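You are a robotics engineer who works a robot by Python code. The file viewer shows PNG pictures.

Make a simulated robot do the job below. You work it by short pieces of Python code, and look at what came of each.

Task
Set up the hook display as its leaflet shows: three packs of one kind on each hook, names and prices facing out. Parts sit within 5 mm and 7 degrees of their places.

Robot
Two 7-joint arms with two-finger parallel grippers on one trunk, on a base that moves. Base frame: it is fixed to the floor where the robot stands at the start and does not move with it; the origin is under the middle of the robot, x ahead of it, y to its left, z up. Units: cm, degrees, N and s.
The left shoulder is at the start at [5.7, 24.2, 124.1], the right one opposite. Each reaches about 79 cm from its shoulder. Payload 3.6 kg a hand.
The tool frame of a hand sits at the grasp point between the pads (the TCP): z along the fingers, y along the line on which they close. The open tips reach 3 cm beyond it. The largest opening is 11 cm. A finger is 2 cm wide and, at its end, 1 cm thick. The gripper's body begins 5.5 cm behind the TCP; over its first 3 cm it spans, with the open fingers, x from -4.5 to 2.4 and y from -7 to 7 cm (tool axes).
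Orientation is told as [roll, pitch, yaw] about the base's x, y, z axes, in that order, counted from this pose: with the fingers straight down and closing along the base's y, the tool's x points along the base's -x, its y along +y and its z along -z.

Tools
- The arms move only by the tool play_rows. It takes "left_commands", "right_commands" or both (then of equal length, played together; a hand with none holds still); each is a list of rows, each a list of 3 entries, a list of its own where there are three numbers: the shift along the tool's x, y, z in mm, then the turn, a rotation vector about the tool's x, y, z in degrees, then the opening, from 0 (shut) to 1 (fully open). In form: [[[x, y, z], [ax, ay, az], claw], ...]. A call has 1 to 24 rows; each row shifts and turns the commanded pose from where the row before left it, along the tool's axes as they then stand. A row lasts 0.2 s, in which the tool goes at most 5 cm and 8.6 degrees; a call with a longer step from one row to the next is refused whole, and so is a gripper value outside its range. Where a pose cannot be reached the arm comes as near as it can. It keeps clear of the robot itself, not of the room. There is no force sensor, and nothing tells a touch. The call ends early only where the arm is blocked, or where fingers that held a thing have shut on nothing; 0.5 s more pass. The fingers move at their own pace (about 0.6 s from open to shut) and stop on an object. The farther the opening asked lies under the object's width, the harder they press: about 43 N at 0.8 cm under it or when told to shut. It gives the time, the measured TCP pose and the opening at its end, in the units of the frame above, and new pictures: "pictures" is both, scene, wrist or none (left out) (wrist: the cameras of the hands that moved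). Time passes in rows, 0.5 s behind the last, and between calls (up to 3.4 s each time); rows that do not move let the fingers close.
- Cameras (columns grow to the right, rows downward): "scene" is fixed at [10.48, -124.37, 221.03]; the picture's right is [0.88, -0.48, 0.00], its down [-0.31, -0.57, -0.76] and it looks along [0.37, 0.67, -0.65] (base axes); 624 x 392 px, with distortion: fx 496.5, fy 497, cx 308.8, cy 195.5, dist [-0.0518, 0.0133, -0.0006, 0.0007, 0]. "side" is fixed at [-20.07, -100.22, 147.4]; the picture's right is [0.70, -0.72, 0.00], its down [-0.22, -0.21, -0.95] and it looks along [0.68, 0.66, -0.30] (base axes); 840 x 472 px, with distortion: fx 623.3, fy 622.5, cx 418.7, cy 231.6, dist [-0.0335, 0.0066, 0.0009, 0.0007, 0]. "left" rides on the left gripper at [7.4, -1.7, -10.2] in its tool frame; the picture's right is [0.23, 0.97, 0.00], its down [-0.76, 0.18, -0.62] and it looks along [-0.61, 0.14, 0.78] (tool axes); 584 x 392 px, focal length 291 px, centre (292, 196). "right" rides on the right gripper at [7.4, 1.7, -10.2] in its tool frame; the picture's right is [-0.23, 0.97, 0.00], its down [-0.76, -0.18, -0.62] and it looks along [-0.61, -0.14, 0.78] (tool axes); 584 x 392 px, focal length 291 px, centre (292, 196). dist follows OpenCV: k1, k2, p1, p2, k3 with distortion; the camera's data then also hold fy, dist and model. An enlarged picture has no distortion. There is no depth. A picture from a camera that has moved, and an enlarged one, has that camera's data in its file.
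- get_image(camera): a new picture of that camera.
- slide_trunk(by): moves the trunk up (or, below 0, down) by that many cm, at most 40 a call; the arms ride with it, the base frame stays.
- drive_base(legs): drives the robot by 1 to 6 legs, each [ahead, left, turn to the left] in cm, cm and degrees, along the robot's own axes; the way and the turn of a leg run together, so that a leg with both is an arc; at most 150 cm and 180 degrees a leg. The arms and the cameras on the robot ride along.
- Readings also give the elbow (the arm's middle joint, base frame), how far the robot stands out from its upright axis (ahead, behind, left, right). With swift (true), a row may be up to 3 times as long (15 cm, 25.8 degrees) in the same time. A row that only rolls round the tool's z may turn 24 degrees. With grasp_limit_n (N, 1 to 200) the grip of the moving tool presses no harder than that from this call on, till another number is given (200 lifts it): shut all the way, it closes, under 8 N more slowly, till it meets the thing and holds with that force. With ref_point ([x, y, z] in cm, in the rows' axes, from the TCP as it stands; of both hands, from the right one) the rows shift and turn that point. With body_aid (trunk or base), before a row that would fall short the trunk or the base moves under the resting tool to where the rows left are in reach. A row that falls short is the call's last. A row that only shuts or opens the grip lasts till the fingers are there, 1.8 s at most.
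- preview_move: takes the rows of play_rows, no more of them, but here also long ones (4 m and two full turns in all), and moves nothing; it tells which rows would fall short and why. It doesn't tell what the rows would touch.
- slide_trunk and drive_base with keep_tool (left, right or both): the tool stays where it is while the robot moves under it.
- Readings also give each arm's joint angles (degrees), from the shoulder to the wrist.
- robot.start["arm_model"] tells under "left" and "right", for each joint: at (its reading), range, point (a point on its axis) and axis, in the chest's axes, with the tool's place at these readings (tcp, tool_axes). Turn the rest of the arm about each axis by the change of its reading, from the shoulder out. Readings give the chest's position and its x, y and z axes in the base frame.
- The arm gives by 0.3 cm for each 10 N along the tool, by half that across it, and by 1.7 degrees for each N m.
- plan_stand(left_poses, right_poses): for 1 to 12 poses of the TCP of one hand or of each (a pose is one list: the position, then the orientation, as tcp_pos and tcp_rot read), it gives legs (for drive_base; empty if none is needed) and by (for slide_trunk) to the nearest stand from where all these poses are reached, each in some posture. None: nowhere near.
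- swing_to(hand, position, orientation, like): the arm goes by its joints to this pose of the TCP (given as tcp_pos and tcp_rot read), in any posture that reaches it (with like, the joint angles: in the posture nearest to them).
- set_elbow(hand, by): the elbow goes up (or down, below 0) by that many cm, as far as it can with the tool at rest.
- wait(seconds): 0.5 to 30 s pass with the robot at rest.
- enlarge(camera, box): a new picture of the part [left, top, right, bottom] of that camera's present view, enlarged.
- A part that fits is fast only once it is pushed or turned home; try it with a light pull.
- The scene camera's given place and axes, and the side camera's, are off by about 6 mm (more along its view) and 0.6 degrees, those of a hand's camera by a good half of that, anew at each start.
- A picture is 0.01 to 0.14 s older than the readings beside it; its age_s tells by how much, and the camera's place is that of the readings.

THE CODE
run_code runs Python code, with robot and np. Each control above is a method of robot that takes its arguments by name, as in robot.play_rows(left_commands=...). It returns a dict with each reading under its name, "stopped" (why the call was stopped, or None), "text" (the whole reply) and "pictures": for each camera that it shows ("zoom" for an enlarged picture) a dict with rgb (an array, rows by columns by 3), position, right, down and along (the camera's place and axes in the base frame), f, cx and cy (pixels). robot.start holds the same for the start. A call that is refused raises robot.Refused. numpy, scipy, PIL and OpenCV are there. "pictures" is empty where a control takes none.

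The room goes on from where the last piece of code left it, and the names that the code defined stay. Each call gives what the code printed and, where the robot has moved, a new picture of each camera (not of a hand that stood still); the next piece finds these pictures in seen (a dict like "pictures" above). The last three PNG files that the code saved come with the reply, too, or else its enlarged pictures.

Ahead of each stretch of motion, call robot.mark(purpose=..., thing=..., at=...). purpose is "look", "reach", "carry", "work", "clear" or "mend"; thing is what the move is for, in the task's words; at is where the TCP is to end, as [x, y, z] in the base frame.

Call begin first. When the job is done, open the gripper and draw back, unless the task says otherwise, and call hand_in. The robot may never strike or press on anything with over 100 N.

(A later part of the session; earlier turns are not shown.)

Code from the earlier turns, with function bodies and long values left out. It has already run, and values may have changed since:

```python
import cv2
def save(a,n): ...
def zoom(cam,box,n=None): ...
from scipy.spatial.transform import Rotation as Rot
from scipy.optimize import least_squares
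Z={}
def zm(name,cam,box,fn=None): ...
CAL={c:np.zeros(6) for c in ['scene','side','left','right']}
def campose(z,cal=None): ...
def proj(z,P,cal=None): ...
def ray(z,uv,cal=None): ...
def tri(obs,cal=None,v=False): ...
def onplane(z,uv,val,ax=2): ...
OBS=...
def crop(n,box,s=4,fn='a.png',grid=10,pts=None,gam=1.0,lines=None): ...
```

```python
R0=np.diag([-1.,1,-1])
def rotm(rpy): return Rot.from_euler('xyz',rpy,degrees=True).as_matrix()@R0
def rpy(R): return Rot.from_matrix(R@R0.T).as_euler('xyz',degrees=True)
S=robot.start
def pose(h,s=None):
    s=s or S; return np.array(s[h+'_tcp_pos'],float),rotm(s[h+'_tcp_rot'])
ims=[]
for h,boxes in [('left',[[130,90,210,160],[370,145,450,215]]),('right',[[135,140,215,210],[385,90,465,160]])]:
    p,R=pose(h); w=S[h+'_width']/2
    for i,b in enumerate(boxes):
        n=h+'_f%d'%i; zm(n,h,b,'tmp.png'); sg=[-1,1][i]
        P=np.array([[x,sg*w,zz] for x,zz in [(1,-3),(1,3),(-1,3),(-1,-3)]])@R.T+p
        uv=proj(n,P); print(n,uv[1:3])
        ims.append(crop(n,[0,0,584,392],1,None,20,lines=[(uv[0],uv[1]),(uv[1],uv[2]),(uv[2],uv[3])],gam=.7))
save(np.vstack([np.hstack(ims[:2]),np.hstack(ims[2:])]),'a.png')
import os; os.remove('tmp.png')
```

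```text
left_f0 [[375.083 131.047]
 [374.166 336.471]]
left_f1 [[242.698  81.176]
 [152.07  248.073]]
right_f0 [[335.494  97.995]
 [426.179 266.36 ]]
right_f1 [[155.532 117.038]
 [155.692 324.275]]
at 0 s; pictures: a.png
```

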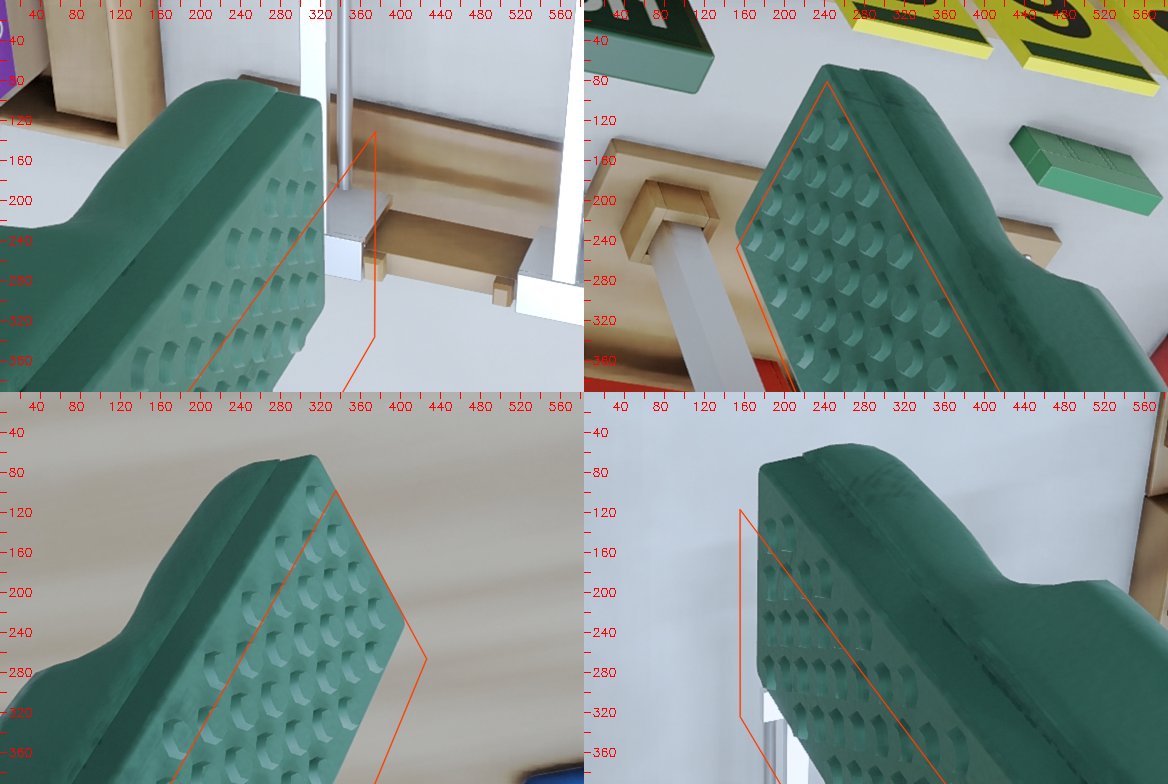

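```python
for z in Z.values(): z['S']={k:v for k,v in S.items() if k!='pictures'}
# finger observations: (picture, hand, x sign, y sign, extra y, uv, sigma px)
FING=[('left_f0','left',1,-1,0,(324,97),4),('left_f0','left',-1,-1,0,(325,308),5),('left_f1','left',1,1,0,(241,61),4),('left_f1','left',-1,1,0,(148,230),5),
('right_f0','right',1,-1,0,(316,60),4),('right_f0','right',-1,-1,0,(407,230),5),('right_f1','right',1,1,0,(174,70),4),('right_f1','right',-1,1,0,(173,286),5),
('sd_lf','left',0,1,0,(308,421),4),('sc_lf','left',0,1,0,(195,109),4),('sc_lf','left',0,-1,0.8,(326,300),6)]
cams=['scene','side','left','right']
LEVEL=[['LNa','LNb','LFa','LFb','MNa','MNb','MFa','MFb','RFa','RFb'],['trayNR','trayNL','trayFR'],['screwR','screwL'],['baseNR','baseNL'],['hLtab','hRtab'],['ftNR','ftNL'],['postL','postR']]
def BA(v=True):
    global CAL,PT,FP
    keys=list(OBS); x0=np.concatenate([np.concatenate([CAL[c] for c in cams]),np.zeros(3),np.concatenate([tri(OBS[k]) for k in keys])])
    def un(x): return {c:x[6*i:6*i+6] for i,c in enumerate(cams)},x[24:27],dict(zip(keys,x[27:].reshape(-1,3)))
    def res(x):
        cal,fp,P=un(x); r=[]
        for c in cams:
            s=1 if c in('scene','side') else .55
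            r+=list(cal[c]/(s*np.array([.4,.4,.7,.4,.4,.4])))
        r+=list(fp/np.array([.05,.1,.1]))
        for k in keys:
            for n,uv in OBS[k].items():
                z=Z[n]; sg=1.0 if z['cam'] in('scene','side') else np.hypot(1,z['f']*0.0007)
                r+=list((proj(z,P[k],cal)-uv)/sg)
        for n,h,sx,sy,ey,uv,sg in FING:
            s=Z[n]['S']; p,R=pose(h,s)
            Q=p+R@np.array([sx*(1+fp[0]),sy*(s[h+'_width']/2+ey+fp[1]),3+fp[2]])
            r+=list((proj(n,Q,cal)-uv)/sg)
        for g in LEVEL:
            zs=np.array([P[k][2] for k in g]); r+=list((zs-zs.mean())/0.04)
        return np.array(r)
    o=least_squares(res,x0,loss='soft_l1'); CAL,FP,PT=un(o.x)
    C=np.linalg.inv(o.jac.T@o.jac); sd=np.sqrt(np.diag(C))
    print(o.cost,FP); 
    for i,c in enumerate(cams): print(c,CAL[c],sd[6*i:6*i+6])
    if v:
        for i,k in enumerate(keys): print(k,PT[k],sd[27+3*i:30+3*i].round(2),{n:np.round(proj(n,PT[k])-uv,1).tolist() for n,uv in OBS[k].items()})
    for n,h,sx,sy,ey,uv,sg in FING:
        s=Z[n]['S']; p,R=pose(h,s)
        print(n,(proj(n,p+R@np.array([sx*(1+FP[0]),sy*(s[h+'_width']/2+ey+FP[1]),3+FP[2]]))-uv).round(1),end='; ')
BA()
```

```text
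25.69087481640191 [-0.013  0.046 -0.01 ]
scene [-0.032  0.101  0.402 -0.517 -0.032  0.004] [0.314 0.317 0.519 0.108 0.112 0.125]
side [-0.167  0.134 -0.1    0.035  0.194  0.298] [0.251 0.257 0.371 0.116 0.113 0.109]
left [ 0.175  0.097  0.412 -0.256  0.127  0.024] [0.05  0.074 0.147 0.157 0.157 0.1  ]
right [ 0.058  0.286  0.315 -0.096 -0.094 -0.249] [0.047 0.075 0.147 0.134 0.137 0.137]
LNb [ 56.347 -19.671  96.193] [0.14 0.09 0.18] {'sc_tray': [-0.1, -0.3], 'sd_tray': [-0.0, -0.7], 'r_tray': [-0.6, 0.9], 'l_tray': [0.2, -0.7]}
LNa [ 48.064 -19.672  96.217] [0.12 0.1  0.19] {'sc_tray': [0.2, 1.2], 'sd_tray': [-0.2, -0.1], 'r_tray': [0.5, 0.4]}
LFa [ 58.389 -19.63   96.213] [0.14 0.1  0.18] {'sc_tray': [0.1, 0.4], 'sd_tray': [-0.3, -0.1], 'l_tray': [-0.0, 0.2]}
LFb [ 66.74  -19.618  96.2  ] [0.16 0.1  0.19] {'sc_tray': [-0.0, -0.7], 'sd_tray': [-0.1, -0.1], 'r_tray': [-0.4, -0.6], 'l_tray': [-0.4, 0.3]}
MNa [ 48.07  -24.827  96.218] [0.13 0.12 0.19] {'sc_tray': [0.0, -0.3], 'sd_tray': [0.0, 0.4]}
MNb [ 56.425 -24.897  96.213] [0.14 0.1  0.18] {'sc_tray': [-0.2, -0.9], 'sd_tray': [0.6, 0.1], 'r_tray': [-0.2, -0.2], 'l_tray': [0.1, -0.3]}
MFa [ 58.441 -24.796  96.226] [0.15 0.1  0.19] {'sc_tray': [0.7, 0.6], 'sd_tray': [-0.4, 0.0], 'l_tray': [0.2, -0.1]}
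MFb [ 66.799 -24.847  96.207] [0.17 0.11 0.19] {'sc_tray': [-0.5, -0.2], 'sd_tray': [0.4, 0.0], 'r_tray': [0.2, -0.1], 'l_tray': [-0.2, 0.1]}
RFb [ 66.803 -30.007  96.226] [0.17 0.11 0.19] {'sc_tray': [0.3, 0.3], 'sd_tray': [0.1, -0.2], 'r_tray': [-0.2, -0.3], 'l_tray': [0.5, -0.3]}
RFa [ 58.545 -29.85   96.211] [0.16 0.13 0.19] {'sc_tray': [0.5, 0.5], 'sd_tray': [-0.5, -0.3]}
trayNR [ 46.844 -34.107  85.47 ] [0.14 0.12 0.22] {'sc_tray': [-0.1, -0.2], 'sd_tray': [-0.2, 0.2], 'r_tray': [-0.2, 0.5]}
trayNL [ 46.645 -15.787  85.477] [0.13 0.12 0.22] {'sc_tray': [0.3, -0.1], 'sd_tray': [-0.1, 0.3], 'r_tray': [0.1, -0.1]}
trayFR [ 68.117 -33.957  85.465] [0.2  0.14 0.23] {'sc_tray': [-0.1, 0.8], 'sd_tray': [-0.0, -0.6], 'r_tray': [0.3, 0.2]}
screwR [ 82.501 -32.045  82.943] [0.26 0.15 0.26] {'sc_frame': [-0.4, 0.6], 'sd_frame': [-0.1, -0.3], 'l_frame': [-0.2, 0.7]}
screwL [82.537 -2.069 82.953] [0.27 0.17 0.27] {'sc_frame': [0.3, 0.5], 'l_frame': [0.4, -0.1]}
baseNR [ 80.585 -35.957  82.606] [0.25 0.15 0.26] {'sc_frame': [0.1, 0.1], 'sd_frame': [-0.2, -0.2], 'l_frame': [0.1, -0.2], 'r_tray': [-0.3, 0.3]}
baseNL [80.634  1.833 82.613] [0.26 0.18 0.27] {'sc_frame': [0.6, 0.3], 'l_frame': [-0.3, 0.3], 'r_tray': [0.5, -0.9]}
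rackscrew [66.866  2.987 82.969] [0.19 0.13 0.25] {'sc_hooks': [0.4, -0.3], 'l_hooks': [0.1, -1.1]}
hLtab [56.012 -0.512 90.051] [0.14 0.1  0.2 ] {'sc_hooks': [-0.9, -0.2], 'sd_hooks': [-0.1, 0.5], 'l_hooks': [-0.9, 3.7]}
hRtab [56.053 -8.481 90.049] [0.14 0.1  0.2 ] {'sc_hooks': [-0.5, -1.1], 'sd_hooks': [-0.1, 1.0], 'l_hooks': [-1.2, 1.0]}
hLplNL [55.526  0.701 88.436] [0.14 0.11 0.21] {'sc_hooks': [1.2, 0.8], 'sd_hooks': [-0.0, -0.9], 'l_hooks': [1.2, -1.7]}
hLsadFR [69.165 -1.938 89.031] [0.19 0.11 0.21] {'sc_hooks': [-2.5, -0.9], 'sd_hooks': [3.3, 0.3], 'l_hooks': [0.3, -0.4]}
ftNR [80.677  5.683 83.641] [0.26 0.18 0.27] {'sc_frame': [0.6, 0.5], 'sd_frame': [-0.4, 0.0], 'l_frame': [0.1, 0.2]}
ftNL [80.639 22.308 83.634] [0.27 0.24 0.27] {'sc_frame': [-0.1, 0.5], 'sd_frame': [-0.4, -0.2], 'l_frame': [-0.4, 0.7]}
postL [ 86.585   0.448 108.014] [0.29 0.25 0.21] {'sc_frame': [-0.2, 0.2], 'sd_frame': [0.1, -0.6]}
postR [ 86.464 -34.554 108.027] [0.29 0.2  0.21] {'sc_frame': [-0.1, -0.5], 'sd_frame': [0.1, 0.7]}
left_f0 [-0.8  0.3]; left_f0 [1.6 0.9]; left_f1 [-0.1 -0.9]; left_f1 [0.9 0.2]; right_f0 [-0.3 -0.6]; right_f0 [1.1 1.7]; right_f1 [0.6 0.7]; right_f1 [-0.4 -1.9]; sd_lf [ 1.9 -1. ]; sc_lf [0.7 2.8]; sc_lf [-0.7  0.6];
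at 0 s; pictures: none, as the robot has not moved
```

```python
def zm(name,cam,box,fn=None):
    r=robot.enlarge(camera=cam,box=[int(round(v)) for v in box]); z=dict(r['pictures']['zoom']); z['cam']=cam; z['S']={k:v for k,v in S.items() if k!='pictures'}; Z[name]=z
    if fn!=0: save(z['rgb'],fn or (name+'.png'))
    return z
zm('sd_sad','side',[360,287,395,322]); zm('sd_tip','side',[328,302,372,340]); zm('sc_sad','scene',[276,222,304,250])
```

```text
at 0 s; pictures: sd_sad.png, sd_tip.png, sc_sad.png
```

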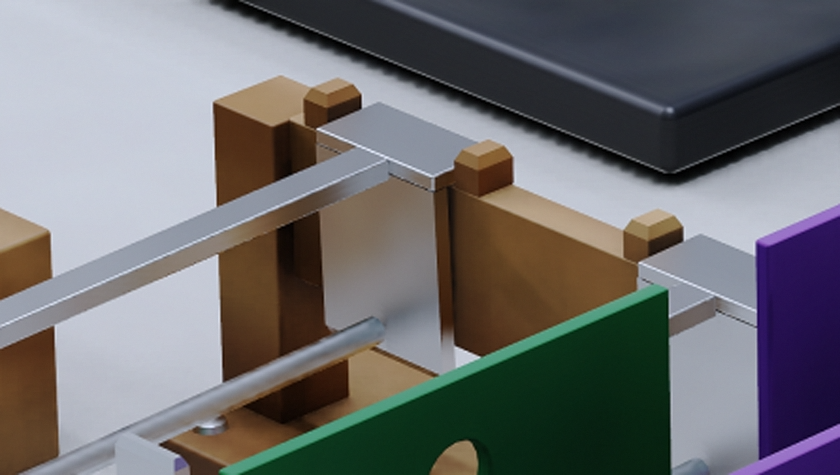

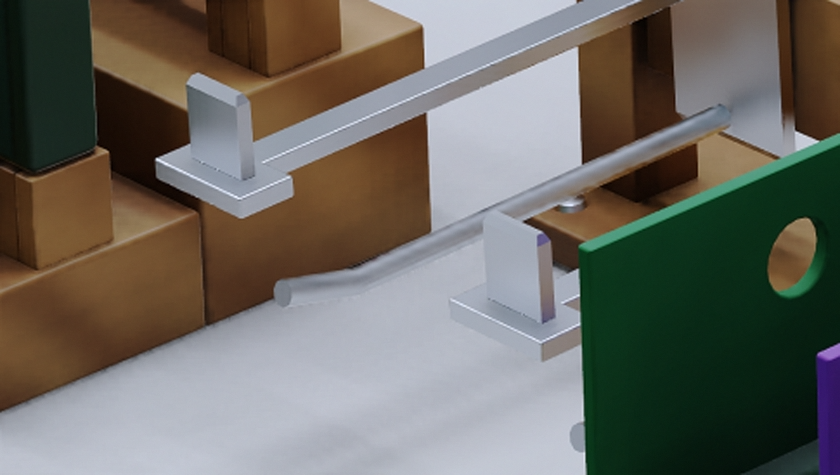

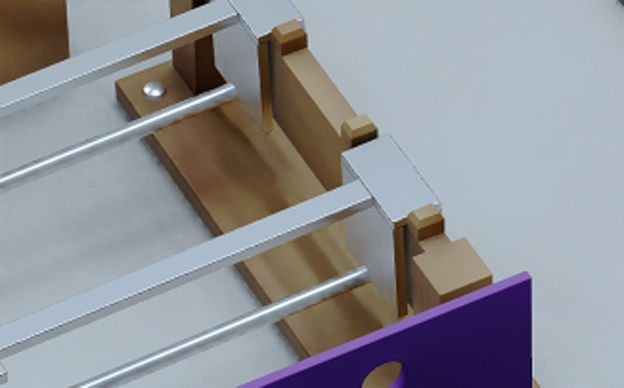

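```python
zm('sd_bar','side',[415,190,565,255]); zm('sc_bar','scene',[315,160,392,235]); zm('leafhook','side',[538,78,572,98])
```

```text
at 0 s; pictures: sd_bar.png, sc_bar.png, leafhook.png
```

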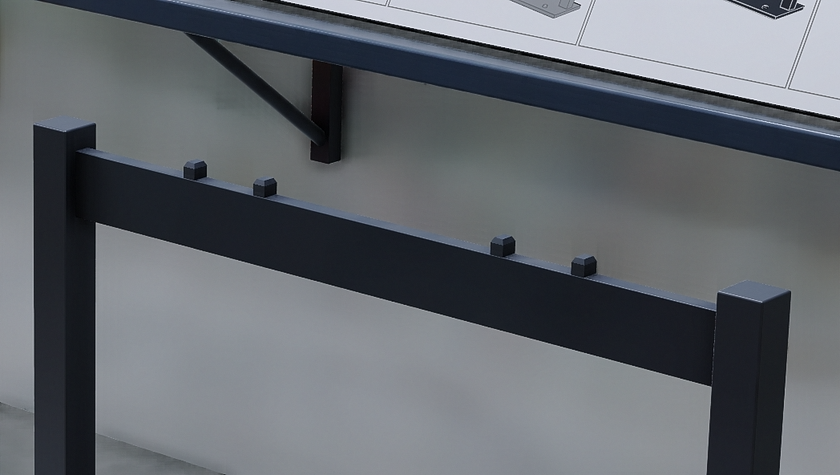

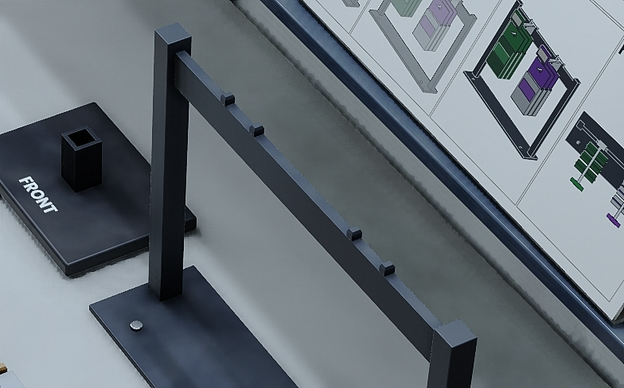

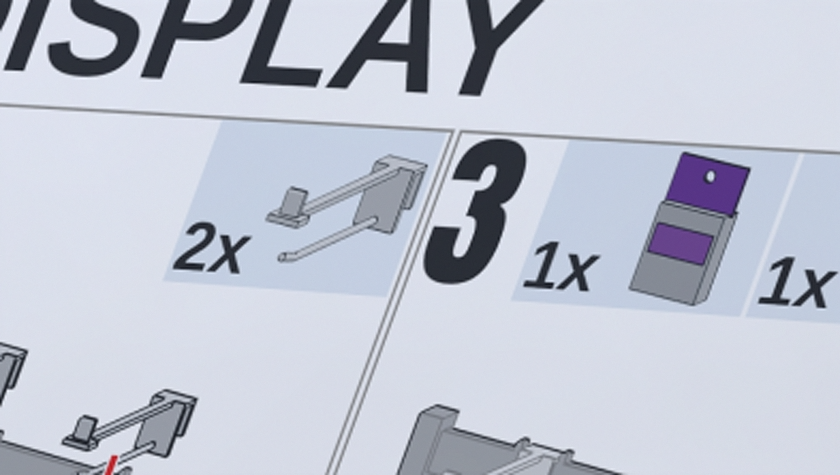

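```python
def T(name,o): print(name,end=' '); return tri(o,v=True)
nub=[T('nub1',{'sd_bar':(195,162),'sc_bar':(227.5,94)}),T('nub2',{'sd_bar':(265,179.5),'sc_bar':(256.5,126.5)}),T('nub3',{'sd_bar':(503,238),'sc_bar':(354.5,230.5)}),T('nub4',{'sd_bar':(584,258),'sc_bar':(388,265.5)})]
T('rnub2',{'sd_sad':(484,146),'sc_sad':(289,27)}); T('rnub3',{'sd_sad':(653,215),'sc_sad':(359,123)})
T('sadL NR',{'sd_sad':(434,179),'sc_sad':(257,38)}); T('sadR NL',{'sd_sad':(639,263),'sc_sad':(342,152)}); T('sadR FL',{'sd_sad':(701,234),'sc_sad':(387,134)})
T('pegroot L',{'sd_sad':(378,330),'sc_sad':(234,91)})
T('pegtip L',{'sd_tip':(283,293),'sc_hooks':(126,224)})
T('pegtip R',{'sd_tip':(578,437),'sc_hooks':(199,336)})
T('pegbend L',{'sd_tip':(352,283),'sc_hooks':(158,217)})
print('sad top plane')
for nm,n,uv in [('NL','sd_sad',(316,129)),('NR','sd_sad',(434,179)),('FL','sd_sad',(379,102)),('armL','sd_sad',(359,147)),('armR','sd_sad',(387,159)),('R NL','sc_sad',(342,152)),('R NR','sc_sad',(394,222)),('R FL','sc_sad',(387,134)),('R FR','sc_sad',(440,204))]:
    print(nm,onplane(n,uv,89.0))
print('x plane')
for nm,n,uv in [('NR top','sd_sad',(434,179)),('NR under','sd_sad',(434,191)),('NR bottom','sd_sad',(441,374)),('armR under','sd_sad',(387,181)),('NL bottom','sd_sad',(326,327)),('pegroot','sd_sad',(378,330))]:
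    print(nm,onplane(n,uv,67.6,0))
print('plate')
for nm,n,uv in [('NL','sd_tip',(155,159)),('NR','sd_tip',(239,200)),('FR','sd_tip',(292,176)),('tabNL','sd_tip',(191,156)),('tabNR','sd_tip',(241,181)),('tabFR','sd_tip',(255,175)),('R NL','sd_tip',(449,299)),('R NR','sd_tip',(541,343))]:
    print(nm,onplane(n,uv,88.44))
print('y plane')
for nm,n,uv in [('tabtop','sd_tip',(218,83)),('tip','sd_tip',(283,293)),('bend','sd_tip',(352,283)),('root','sd_tip',(724,117)),('pegU','sd_tip',(600,157)),('pegD','sd_tip',(611,182))]:
    print(nm,onplane(n,uv,-0.5,1))
for nm,n,uv in [('armtop','sd_tip',(262,163)),('armtop','sd_tip',(600,14)),('armbot','sd_tip',(600,32)),('armbot','sd_tip',(290,171))]:
    print(nm,onplane(n,uv,-0.85,1))
```

```text
nub1 [ 86.695  -6.977 107.658] {'sd_bar': [-0.2, -0.1], 'sc_bar': [0.1, 0.1]}
nub2 [ 86.581 -10.959 107.678] {'sd_bar': [0.4, 0.2], 'sc_bar': [-0.2, -0.2]}
nub3 [ 86.603 -23.105 107.657] {'sd_bar': [0.7, 0.4], 'sc_bar': [-0.4, -0.3]}
nub4 [ 86.655 -26.924 107.626] {'sd_bar': [1.2, 0.7], 'sc_bar': [-0.6, -0.6]}
rnub2 [68.573 -2.484 89.302] {'sd_sad': [-0.3, -0.1], 'sc_sad': [0.1, 0.1]}
rnub3 [68.526 -6.69  89.334] {'sd_sad': [0.6, 0.3], 'sc_sad': [-0.3, -0.3]}
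sadL NR [67.845 -1.983 88.782] {'sd_sad': [-1.1, -0.6], 'sc_sad': [0.6, 0.5]}
sadR NL [67.868 -6.989 88.788] {'sd_sad': [-0.9, -0.5], 'sc_sad': [0.5, 0.4]}
sadR FL [69.188 -7.097 88.919] {'sd_sad': [-1.5, -0.8], 'sc_sad': [0.8, 0.6]}
pegroot L [67.737 -0.564 85.557] {'sd_sad': [-1.2, -0.6], 'sc_sad': [0.7, 0.5]}
pegtip L [57.277 -0.461 85.613] {'sd_tip': [-0.5, -0.3], 'sc_hooks': [0.2, 0.1]}
pegtip R [57.231 -8.491 85.636] {'sd_tip': [0.2, 0.1], 'sc_hooks': [-0.1, -0.1]}
pegbend L [58.927 -0.366 85.184] {'sd_tip': [-0.0, -0.0], 'sc_hooks': [0.0, 0.0]}
sad top plane
NL [67.54  0.64 89.  ]
NR [67.513 -2.381 89.   ]
FL [69.063  0.715 89.   ]
armL [67.536 -0.464 89.   ]
armR [67.526 -1.185 89.   ]
R NL [67.771 -7.157 89.   ]
R NR [ 67.783 -10.137  89.   ]
R FL [69.144 -7.137 89.   ]
R FR [ 69.165 -10.139  89.   ]
x plane
NR top [67.6   -2.284 88.942]
NR under [67.6   -2.276 88.719]
NR bottom [67.6   -2.335 85.338]
armR under [67.6   -1.087 88.538]
NL bottom [67.6    0.603 85.273]
pegroot [67.6   -0.749 85.65 ]
plate
NL [55.521  0.727 88.44 ]
NR [55.495 -1.653 88.44 ]
FR [56.746 -1.569 88.44 ]
tabNL [56.035  0.363 88.44 ]
tabNR [56.001 -1.078 88.44 ]
tabFR [56.324 -1.066 88.44 ]
R NL [55.519 -7.266 88.44 ]
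R NR [55.514 -9.647 88.44 ]
y plane
tabtop [56.048 -0.5   90.118]
tip [57.258 -0.5   85.628]
bend [58.822 -0.5   85.266]
root [67.816 -0.5   85.484]
pegU [64.744 -0.5   85.715]
pegD [64.99  -0.5   85.124]
armtop [56.658 -0.85  88.486]
armtop [64.56 -0.85 88.76]
armbot [64.545 -0.85  88.406]
armbot [57.269 -0.85  88.121]
at 0 s; pictures: none, as the robot has not moved
```

```python
zm('leaftop','side',[562,158,612,192]); zm('sd_leaf','side',[445,55,655,215]); zm('sc_leaf','scene',[335,70,475,230]);
```

```text
at 0 s; pictures: leaftop.png, sd_leaf.png, sc_leaf.png
```

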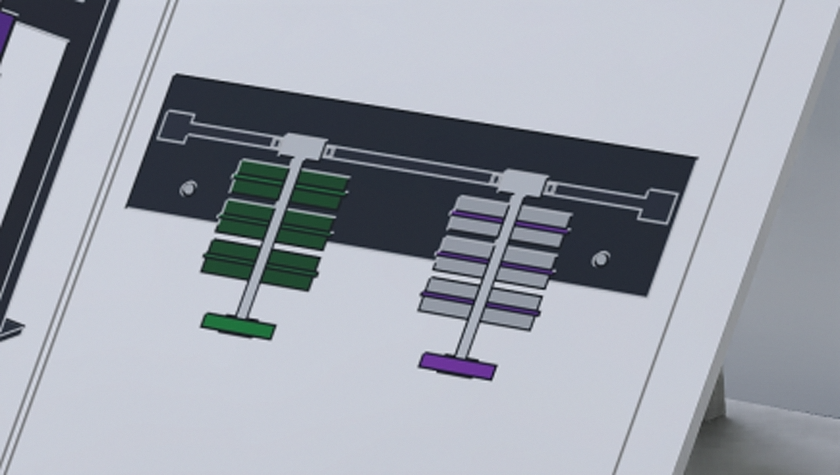

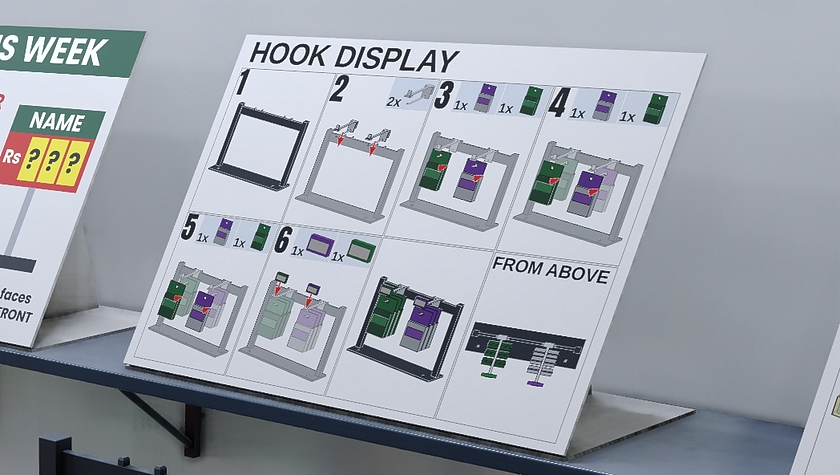

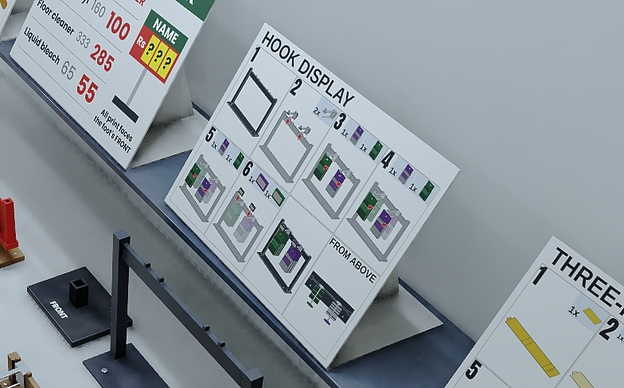

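```python
LC=[T('TL',{'sd_leaf':(247,35),'sc_leaf':(265,23)}),T('TR',{'sd_leaf':(707,53),'sc_leaf':(459,168)}),T('BR',{'sd_leaf':(564,456),'sc_leaf':(325,368)}),T('BL',{'sd_leaf':(123,363),'sc_leaf':(165,201)})]
ex=LC[1]-LC[0]+LC[2]-LC[3]; ex/=np.linalg.norm(ex); ey=LC[3]-LC[0]+LC[2]-LC[1]; ey-=ex*(ey@ex); ey/=np.linalg.norm(ey); nn=np.cross(ex,ey); c0=np.mean(LC,0)
def lp(uv):
    p,d=ray('leaftop',uv); return p+d*((c0-p)@nn)/(d@nn)
pl,pr=lp((176,127)),lp((658,206.5)); sc=np.linalg.norm(pr-pl)/35; mid=(pl+pr)/2; print(sc,(pr-pl)@ey)
gx,gy=np.meshgrid(np.arange(-20,20,1/30),np.arange(-5,15,1/30))
uv=proj('leaftop',mid+sc*(gx[...,None]*ex+gy[...,None]*ey)).astype(np.float32)
a=cv2.remap(Z['leaftop']['rgb'],uv[...,0],uv[...,1],cv2.INTER_CUBIC)
for k in range(-4,15): cv2.line(a,(570,int((k+5)*30)),(630,int((k+5)*30)),(255,0,0),1); cv2.putText(a,str(k),(635,int((k+5)*30)+4),0,.45,(255,0,0),1)
save(a,'a.png')
# shelf edge
for uv in [(320,190+0)]: pass
print(onplane('sd_leaf',(300,425),LC[2][2]),onplane('sd_leaf',(20,362),LC[2][2]))
```

```text
TL [107.868  -1.888 139.48 ] {'sd_leaf': [0.4, 0.2], 'sc_leaf': [-0.2, -0.2]}
TR [106.879 -42.723 139.599] {'sd_leaf': [-0.8, -0.4], 'sc_leaf': [0.4, 0.3]}
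BR [ 91.63  -42.481 113.532] {'sd_leaf': [-1.0, -0.5], 'sc_leaf': [0.4, 0.4]}
BL [ 92.896  -1.466 113.448] {'sd_leaf': [0.8, 0.4], 'sc_leaf': [-0.4, -0.3]}
0.233932934754536 0.013693573416719678
[ 86.079 -24.491 113.532] [ 87.09    5.007 113.532]
at 0 s; pictures: a.png
```

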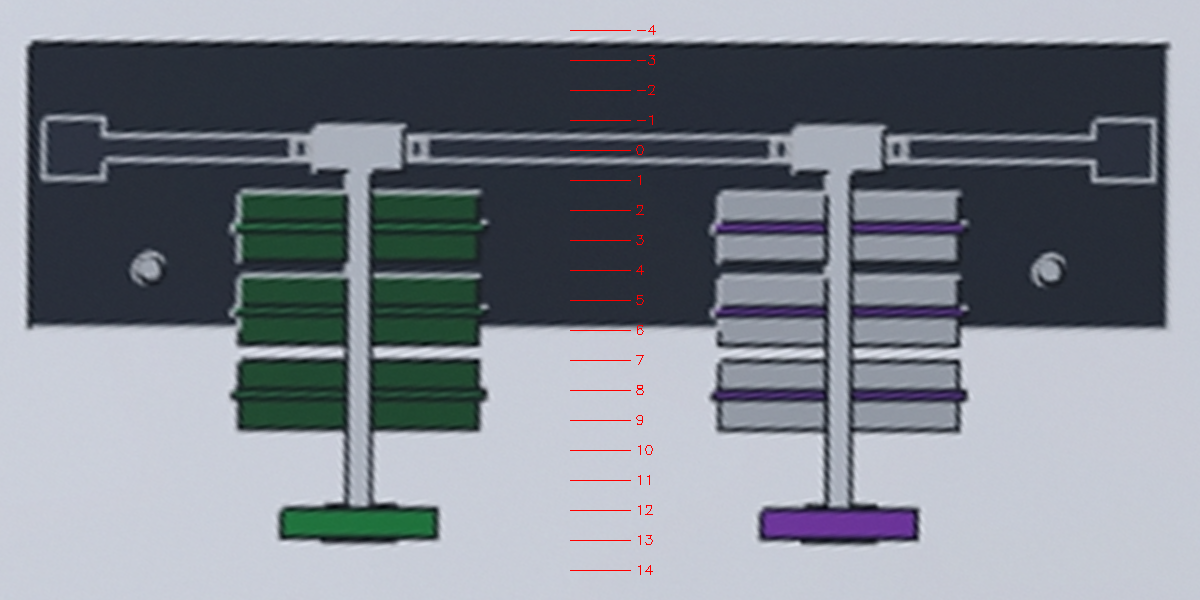

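```python
zm('sd_shelf','side',[380,140,720,290]); zm('sc_shelf','scene',[300,120,480,290]); zm('sd_base','side',[0,240,480,472])
```

```text
at 0 s; pictures: sd_shelf.png, sc_shelf.png, sd_base.png
```

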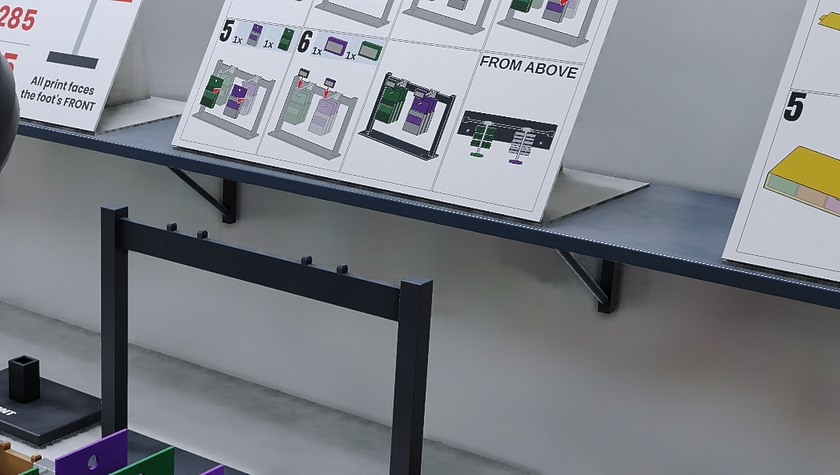

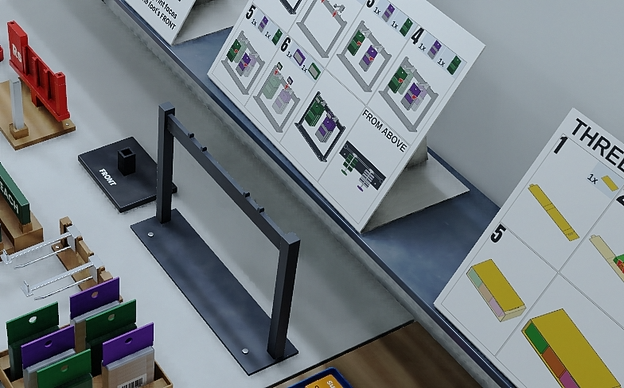

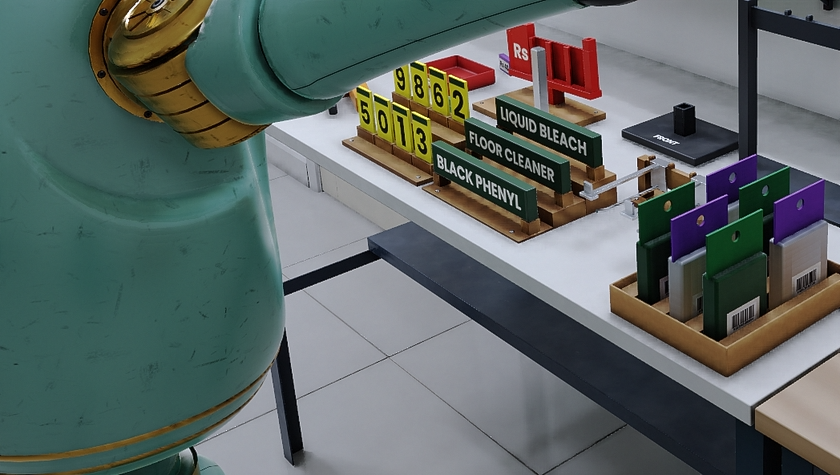

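```python
def line2(n1,a1,b1,n2,a2,b2,ys):
    out=[]
    p1,d=ray(n1,a1);_,e=ray(n1,b1);N1=np.cross(d,e);p2,d=ray(n2,a2);_,e=ray(n2,b2);N2=np.cross(d,e)
    return np.array([np.linalg.solve(np.array([N1,N2,[0,1,0]]),[N1@p1,N2@p2,y]) for y in ys])
a=crop('sc_shelf',[330,210,430,310],4,None,gam=.7);b=crop('sc_shelf',[170,50,270,150],4,None,gam=.7);c=crop('sd_shelf',[500,190,600,290],4,None,gam=.7)
save(np.hstack([a,b,c]),'a.png')
print(onplane('sd_shelf',(20,124),113.0),onplane('sd_shelf',(420,206),113.0),onplane('sd_shelf',(820,285),113.0))
print('table edge',onplane('sd_base',(750,409),82.1),onplane('sd_base',(280,128),82.1))
T('bleach top R',{'sd_base':(597,140),'sc_frame':(85,147)})
T('floor top R',{'sd_base':(563,166),'sc_frame':(47,175)})
T('grey post',{'sd_base':(539,48),'sc_lg':(548,275)})
T('red L top',{'sd_base':(526,25),'sc_lg':(540,138)})
T('red R top',{'sd_base':(590,39),'sc_shelf':(58,75)})
for name,poses in [('vert',[[84,-28,106,0,0,90]]),('tilt30',[[82,-25,108,0,-30,0]]),('side',[[84,-29,104,0,-45,90]])]:
    print(name,robot.plan_stand(right_poses=poses)['text'])
print(rotm([0,-30,0]))
```

```text
[ 91.014  18.655 113.   ] [ 91.099 -31.561 113.   ] [ 91.876 -64.725 113.   ]
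table edge [ 44.577 -39.392  82.1  ] [45.232 66.456 82.1  ]
bleach top R [63.02   6.496 91.852] {'sd_base': [-1.6, -0.8], 'sc_frame': [1.5, 1.0]}
floor top R [57.283  6.327 89.835] {'sd_base': [-0.2, -0.1], 'sc_frame': [0.2, 0.1]}
grey post [74.063 34.042 96.25 ] {'sd_base': [-0.7, -0.3], 'sc_lg': [1.3, 0.8]}
red L top [82.19  50.912 95.503] {'sd_base': [-7.2, -3.7], 'sc_lg': [14.5, 9.2]}
red R top [81.247 30.329 96.95 ] {'sd_base': [-1.2, -0.6], 'sc_shelf': [1.0, 0.6]}
vert legs: [[30.0, 0.0, 0.0]]
by: 0.0
tilt30 legs: [[22.5, 0.0, 0.0]]
by: 0.0
side legs: [[30.0, 0.0, 0.0], [0.0, 0.0, 15.0]]
by: 0.0
[[-0.866  0.     0.5  ]
 [ 0.     1.     0.   ]
 [-0.5    0.    -0.866]]
at 0 s; pictures: scene, side, a.png
```

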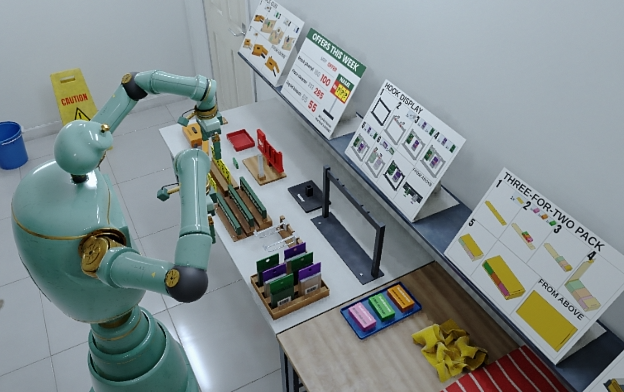

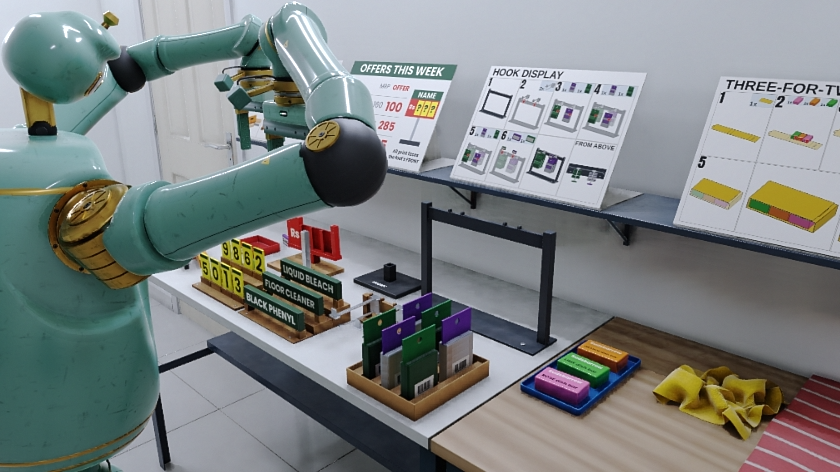

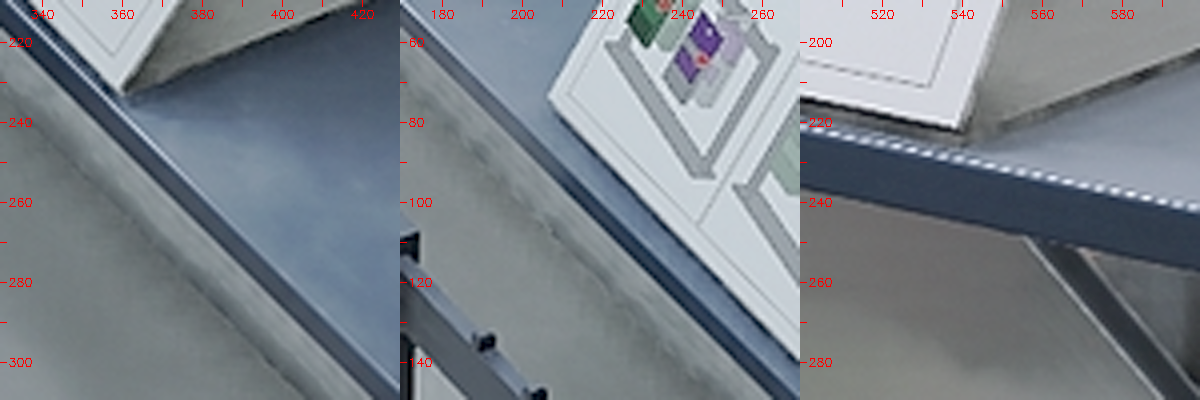

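```python
zm('l_gt','left',[425,160,470,190]);zm('sc_gt','scene',[215,122,295,184]);zm('sd_pt','side',[265,208,350,275])
```

```text
at 0 s; pictures: l_gt.png, sc_gt.png, sd_pt.png
```

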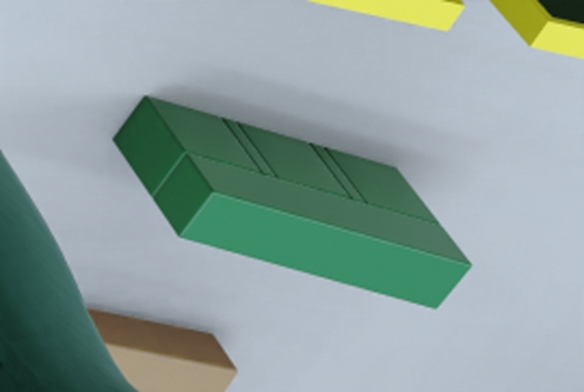

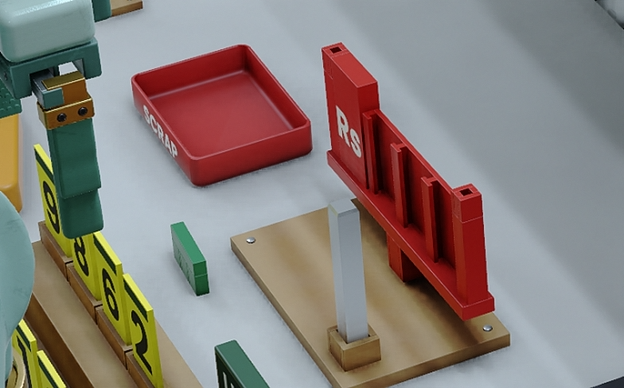

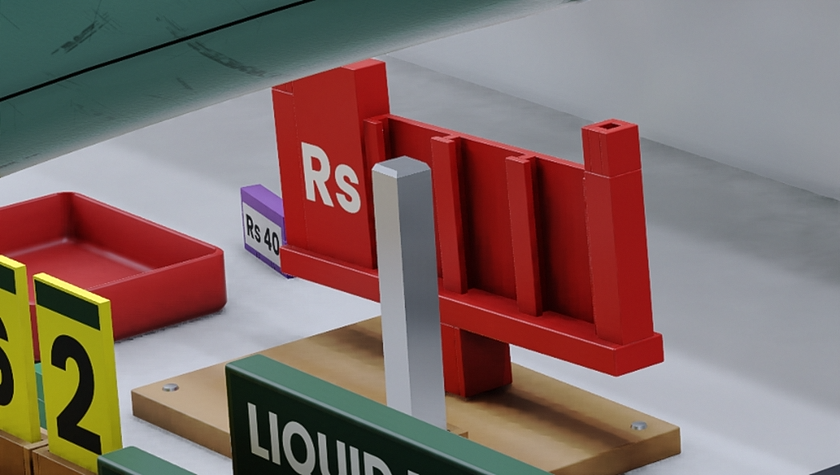

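```python
T('g top NR',{'l_gt':(214,193),'sc_gt':(193,264)});T('g top FR',{'l_gt':(179,236),'sc_gt':(206,260)});T('g top NL',{'l_gt':(471,264),'sc_gt':(170.5,225)});T('g top FL',{'l_gt':(436,309),'sc_gt':(183,221.5)});T('g bot NR',{'l_gt':(146,96),'sc_gt':(196,296)})
print('purple bot NL',onplane('sd_pt',(245,248),82.1),'NR',onplane('sd_pt',(289,278),82.1))
T('red Rs top R',{'sd_pt':(385,62),'sc_gt':(377,81)});T('red R top',{'sd_pt':(610,125),'sc_gt':(466,191)});T('red ledge L',{'sd_pt':(280,247),'sc_gt':(327,151)})
print('red L top',onplane('sc_gt',(335,47),97.0))
T('card2 top',{'sd_pt':(105,302),'sc_gt':(151,311)});T('scrap FR',{'sd_pt':(223,251),'sc_gt':(311,123)})
print(onplane('sd_pt',(241,188),85.3),onplane('sd_pt',(261,184),85.3))
# pack measures in the side picture (pack RF, header plane)
for nm,uv in [('a',(496,112)),('b',(597,67)),('hole',(548,114)),('hole top',(549,103)),('hole bot',(547,127)),('hdr bot b',(596,146)),('hdr bot a',(497,194))]: print(nm,onplane('sd_tray',uv,-30.1,1))
th=25
RP=[[64,-0.5,90,0,-th,0],[64,-8.5,90,0,-th,0],[82,-9,113,0,-th,0],[82,-25,113,0,-th,0],[52.2,-18.5,96.5,0,-th,-90],[62.6,-28.5,96.5,0,-th,-90],[52.2,-28.5,108,0,-th,-90],[83,-9,106,0,-th,0],[83,-25,106,0,-th,0]]
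print(robot.plan_stand(right_poses=RP)['text'])
print(robot.plan_stand(right_poses=RP,left_poses=[[86,56,87,0,-10,0]])['text'])
```

```text
g top NR [67.098 46.464 85.512] {'l_gt': [0.1, -2.1], 'sc_gt': [0.3, -0.4]}
g top FR [68.031 46.344 85.57 ] {'l_gt': [-0.0, 0.2], 'sc_gt': [-0.0, 0.0]}
g top NL [67.37  51.373 85.654] {'l_gt': [0.0, -0.6], 'sc_gt': [0.1, -0.1]}
g top FL [68.333 51.332 85.659] {'l_gt': [-0.0, -1.0], 'sc_gt': [0.1, -0.2]}
g bot NR [67.004 46.348 82.735] {'l_gt': [0.3, -2.7], 'sc_gt': [0.4, -0.5]}
purple bot NL [87.275 65.714 82.1  ] NR [86.209 60.68  82.1  ]
red Rs top R [82.465 46.875 95.884] {'sd_pt': [-0.9, -0.4], 'sc_gt': [0.5, 0.3]}
red R top [81.692 30.939 96.674] {'sd_pt': [-0.8, -0.4], 'sc_gt': [0.4, 0.3]}
red ledge L [80.508 52.653 86.879] {'sd_pt': [-1.0, -0.5], 'sc_gt': [0.5, 0.3]}
red L top [81.001 50.771 97.   ]
card2 top [58.646 30.739 95.287] {'sd_pt': [-0.1, -0.0], 'sc_gt': [0.0, 0.0]}
scrap FR [82.089 59.513 84.694] {'sd_pt': [-0.5, -0.2], 'sc_gt': [0.3, 0.1]}
[86.801 64.944 85.3  ] [87.776 64.777 85.3  ]
a [ 58.304 -30.1    96.36 ]
b [ 66.863 -30.1    96.159]
hole [ 62.639 -30.1    94.716]
hole top [ 62.709 -30.1    95.362]
hole bot [ 62.571 -30.1    93.945]
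hdr bot b [ 66.943 -30.1    91.181]
hdr bot a [ 58.44  -30.1    91.383]
legs: [[22.5, 7.5, 0.0]]
by: 0.0
legs: [[30.0, 15.0, 0.0], [0.0, 0.0, -15.0]]
by: 0.0
at 0 s; pictures: scene, side
```

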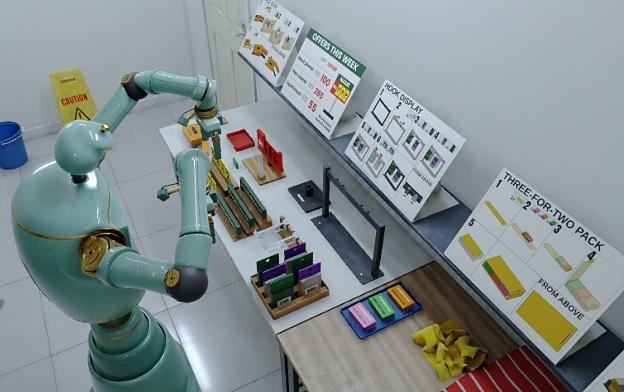

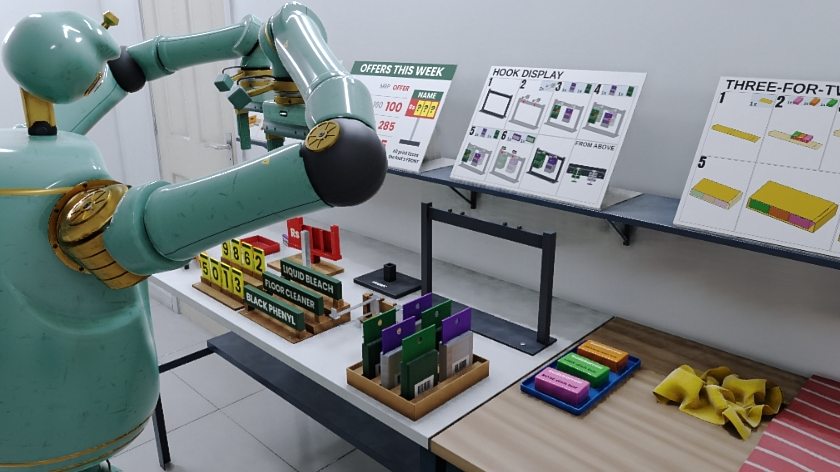

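```python
AM=robot.start['arm_model']
def fk(h,q,pts=False):
    m=AM[h]; R=np.eye(3); t=np.zeros(3); P=[]
    for i in range(7):
        a=np.array(m['axis'][i]); a=a/np.linalg.norm(a); p=np.array(m['point'][i]); P.append(R@p+t)
        Ri=cv2.Rodrigues(a*np.radians(q[i]-m['at'][i]))[0]
        t=t+R@(p-Ri@p); R=R@Ri
    out=(R@np.array(m['tcp'])+t, R@np.array(m['tool_axes']).T)
    return out+(np.array(P),) if pts else out
def chest(bx,by,yaw=0,dz=0):
    Rz=Rot.from_euler('z',yaw,degrees=True).as_matrix()
    return Rz@np.array(robot.start['chest position'])+[bx,by,dz], Rz@np.array(robot.start['chest axes']).T
def ik(h,p,R,ch,q0,w=0.002,mid=0.0):
    cp,cR=ch; pt=cR.T@(np.array(p)-cp); Rt=cR.T@R; lo,hi=np.array(AM[h]['range']).T; q0=np.clip(q0,lo+.1,hi-.1)
    def res(q):
        a,b=fk(h,q); return np.concatenate([a-pt,20*cv2.Rodrigues(b@Rt.T)[0].ravel(),w*(q-q0),mid*((2*q-lo-hi)/(hi-lo))**3])
    o=least_squares(res,q0,bounds=(lo,hi),max_nfev=60); return o.x,np.linalg.norm(o.fun[:6])
ch=chest(0,0); a,b=fk('right',S['right_joint angles']); print(ch[1]@a+ch[0],rpy(ch[1]@b))
rng=np.random.default_rng(0)
def sols(h,pz,ch,n=25):
    lo,hi=np.array(AM[h]['range']).T; out=[]
    for i in range(n):
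        q,e=ik(h,pz[:3],rotm(pz[3:]),ch,rng.uniform(lo,hi),w=0,mid=0.3)
        if e<.1 and not any(np.abs(q-o).max()<12 for o in out): out.append(q)
    for q in out: print('  ',q.round(0),'margin',np.minimum(q-lo,hi-q).min().round(0),'elbow',(ch[1]@fk(h,q,True)[2][3]+ch[0]).round(0))
    return out
ch=chest(21,9)
for pz in RP:
    print(pz); sols('right',pz,ch,14)
```

```text
[ 31.899 -26.147 128.   ] [ 0.03  -0.119 -0.06 ]
[64, -0.5, 90, 0, -25, 0]
   [  53.   30.  -75.  116.   66. -113.  114.] margin 28.0 elbow [ 48. -28. 105.]
   [  96.   23. -124.  116. -156.   78.  -92.] margin 8.0 elbow [ 56. -25. 122.]
   [  26.   15.  -44.  116.   53. -128.   92.] margin 28.0 elbow [ 39. -21.  96.]
[64, -8.5, 90, 0, -25, 0]
   [  36.   39.  -55.  122.   62. -111.   97.] margin 22.0 elbow [ 41. -33. 103.]
   [  21.   26.  -34.  122.   56. -121.   83.] margin 22.0 elbow [ 37. -27.  97.]
   [ 66.  46. -90. 122.  64. -93. 110.] margin 22.0 elbow [ 47. -36. 112.]
   [  8.  -5. -10. 122. 128. 125. 143.] margin 18.0 elbow [ 31. -12.  93.]
[82, -9, 113, 0, -25, 0]
   [  96.   33.  -80.   86.  102. -103.   84.] margin 56.0 elbow [ 55. -30. 125.]
   [ 116.   32. -110.   86. -115.   80. -147.] margin 25.0 elbow [ 53. -29. 133.]
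[82, -25, 113, 0, -25, 0]
   [ 69.  -9.  31.  84.  93. 147.  89.] margin 14.0 elbow [ 56. -12. 112.]
   [  91.   50.  -71.   84.  103. -101.   62.] margin 60.0 elbow [ 49. -37. 123.]
   [-51. 135.  48.  84. 119. -65.  51.] margin 12.0 elbow [ 48. -36. 135.]
   [  81.   47.  -54.   84. -153.  111.  172.] margin 0.0 elbow [ 50. -36. 120.]
   [ 116.   50. -110.   84. -113.   79. -168.] margin 4.0 elbow [ 48. -37. 131.]
   [  79.   46.  -50.   84.   99. -114.   65.] margin 50.0 elbow [ 50. -36. 119.]
   [  69.   -9.   30.   84.   34. -148.   29.] margin 14.0 elbow [ 56. -12. 112.]
[52.2, -18.5, 96.5, 0, -25, -90]
[62.6, -28.5, 96.5, 0, -25, -90]
   [  31.  -16.   23.  114.    6. -146.  101.] margin 7.0 elbow [42. -8. 98.]
   [  46.   55.  -47.  114.  157.  159. -119.] margin 5.0 elbow [ 41. -39. 110.]
   [ 29. -12.  19. 114.  66. 155. 160.] margin 9.0 elbow [ 42. -10.  97.]
   [ 103.   59. -119.  114. -145.  108.  -66.] margin 19.0 elbow [ 45. -41. 125.]
   [ -54.  135.   28.  114. -122.   80.  -49.] margin 12.0 elbow [ 48. -36. 133.]
[52.2, -28.5, 108, 0, -25, -90]
   [-14. 143.   4. 140. 115. -71. 172.] margin 0.0 elbow [ 38. -34. 147.]
   [ -19.  123.   17.  140. -121.   98.  -57.] margin 4.0 elbow [ 37. -41. 139.]
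   [ 109.   77. -101.  140.  138. -144. -152.] margin 4.0 elbow [ 37. -45. 126.]
[83, -9, 106, 0, -25, 0]
   [ 109.   30. -112.   84. -118.   72. -142.] margin 30.0 elbow [ 55. -29. 129.]
   [  62.   16.  -34.   84.   76. -128.   76.] margin 36.0 elbow [ 53. -22. 109.]
   [ 55.  -6.  -4.  84. 123. 138. 132.] margin 17.0 elbow [ 52. -12. 106.]
   [ 86.  32. -76.  84.  91. -98.  80.] margin 55.0 elbow [ 55. -29. 120.]
   [  69.   24.  -48.   84.   82. -118.   79.] margin 46.0 elbow [ 54. -26. 113.]
[83, -25, 106, 0, -25, 0]
   [119. -19. 130.  82.  69.  58. 103.] margin 4.0 elbow [ 55.  -7. 134.]
   [  55.   19.   -5.   82.   69. -133.   51.] margin 31.0 elbow [ 51. -25. 107.]
   [ -56.  139.   41.   82.  -91.   51. -159.] margin 8.0 elbow [ 50. -34. 134.]
   [ 80.  49. -66.  82.  93. -94.  58.] margin 62.0 elbow [ 49. -37. 119.]
   [ 108.   49. -111.   82. -114.   69. -163.] margin 9.0 elbow [ 49. -37. 128.]
   [ 58.  -2.  22.  82. 117. 135. 107.] margin 21.0 elbow [ 53. -15. 107.]
   [  69.   43.  -46.   82. -158.  105.  172.] margin 0.0 elbow [ 49. -35. 115.]
   [  59.   34.  -26.   82.   81. -119.   57.] margin 45.0 elbow [ 50. -31. 110.]
at 0 s; pictures: none, as the robot has not moved
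```

```python
lo,hi=np.array(AM['right']['range']).T
qB=np.array([105,45,-110,100,-125,85,-120.]); qA=np.array([80,45,-70,100,90,-100,100.])
import time; t0=time.time()
for bx,by,yw in [(15,0,0),(16,5,0),(18,0,0),(16,10,0),(13,0,10),(14,-5,10),(15,20,0)]:
    ch=chest(bx,by,yw); print(bx,by,yw)
    for nm,q0 in [('B',qB),('A',qA)]:
        o=[]
        for pz in RP:
            q,e=ik('right',pz[:3],rotm(pz[3:]),ch,q0,w=0.0005,mid=.3); m=np.minimum(q-lo,hi-q); o.append('%d(j%d,e%d)%s'%(m.min(),m.argmin()+1,q[3],'' if e<.1 else 'X'))
        print('  ',nm,' '.join(o))
print(time.time()-t0)
for e in range(2,145,12):
    q=qB.copy();q[3]=e; P=fk('right',q,True)[2]; print(e,np.linalg.norm(P[5]-P[1]).round(1),end='; ')
```

```text
15 0 0
   B 21(j5,e92) 16(j5,e102) 16(j7,e56) 5(j7,e66) 25(j3,e118) 26(j3,e99) 15(j4,e128) 19(j7,e53) 9(j7,e63)
   A 35(j2,e93) 41(j4,e102) 33(j2,e56) 53(j2,e66) 0(j3,e110)X 0(j7,e98)X 0(j3,e123)X 31(j2,e53) 51(j2,e63)
16 5 0
   B 17(j5,e101) 12(j5,e109) 17(j7,e66) 1(j7,e68) 19(j4,e124) 26(j5,e102) 13(j4,e130) 21(j7,e63) 5(j7,e66)
   A 42(j4,e101) 34(j4,e109) 42(j2,e66) 60(j2,e68) 0(j3,e115)X 0(j3,e102)X 0(j7,e125)X 41(j2,e63) 58(j2,e66)
18 0 0
   B 18(j5,e99) 12(j5,e109) 24(j7,e69) 11(j7,e77) 19(j4,e124) 26(j3,e107) 9(j4,e134) 28(j7,e66) 16(j7,e75)
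   A 36(j2,e99) 34(j4,e109) 38(j2,e69) 59(j2,e77) 0(j3,e115)X 0(j7,e103)X 0(j3,e128)X 37(j2,e66) 57(j2,e75)
16 10 0
   B 13(j5,e106) 10(j5,e111) 14(j7,e69) 0(j7,e68)X 17(j4,e126) 23(j5,e101) 14(j4,e129) 17(j7,e66) 0(j7,e63)X
   A 36(j4,e107) 32(j4,e111) 49(j2,e69) 62(j6,e65) 0(j3,e118)X 0(j7,e101) 0(j7,e125)X 47(j2,e66) 60(j4,e62)
13 0 10
   B 18(j5,e99) 11(j5,e108) 21(j7,e67) 7(j7,e74) 19(j4,e124) 25(j5,e105) 11(j4,e132) 25(j7,e64) 11(j7,e71)
   A 44(j4,e99) 35(j4,e108) 49(j2,e67) 61(j6,e73) 0(j3,e113)X 0(j7,e102)X 0(j3,e123)X 47(j2,e64) 67(j2,e71)
14 -5 10
   B 21(j5,e93) 14(j5,e105) 25(j7,e64) 15(j7,e77) 23(j4,e120) 27(j3,e106) 10(j4,e133) 29(j7,e62) 19(j7,e75)
   A 38(j2,e93) 38(j4,e105) 42(j2,e64) 60(j6,e77) 0(j3,e110)X 0(j3,e101)X 0(j3,e123)X 41(j2,e62) 64(j2,e75)
15 20 0
   B 11(j5,e110) 14(j5,e110) 0(j7,e65) 0(j7,e66)X 13(j5,e123) 22(j5,e91) 7(j5,e119) 4(j7,e62) 0(j7,e61)X
   A 33(j4,e110) 33(j4,e110) 57(j2,e65) 44(j4,e46) 0(j7,e120)X 16(j7,e91) 0(j7,e119) 55(j2,e62) 40(j4,e42)
2.8709261417388916
2 60.1; 14 60.3; 26 59.8; 38 58.6; 50 56.9; 62 54.5; 74 51.4; 86 47.9; 98 43.8; 110 39.2; 122 34.3; 134 28.9;
at 0 s; pictures: none, as the robot has not moved
```

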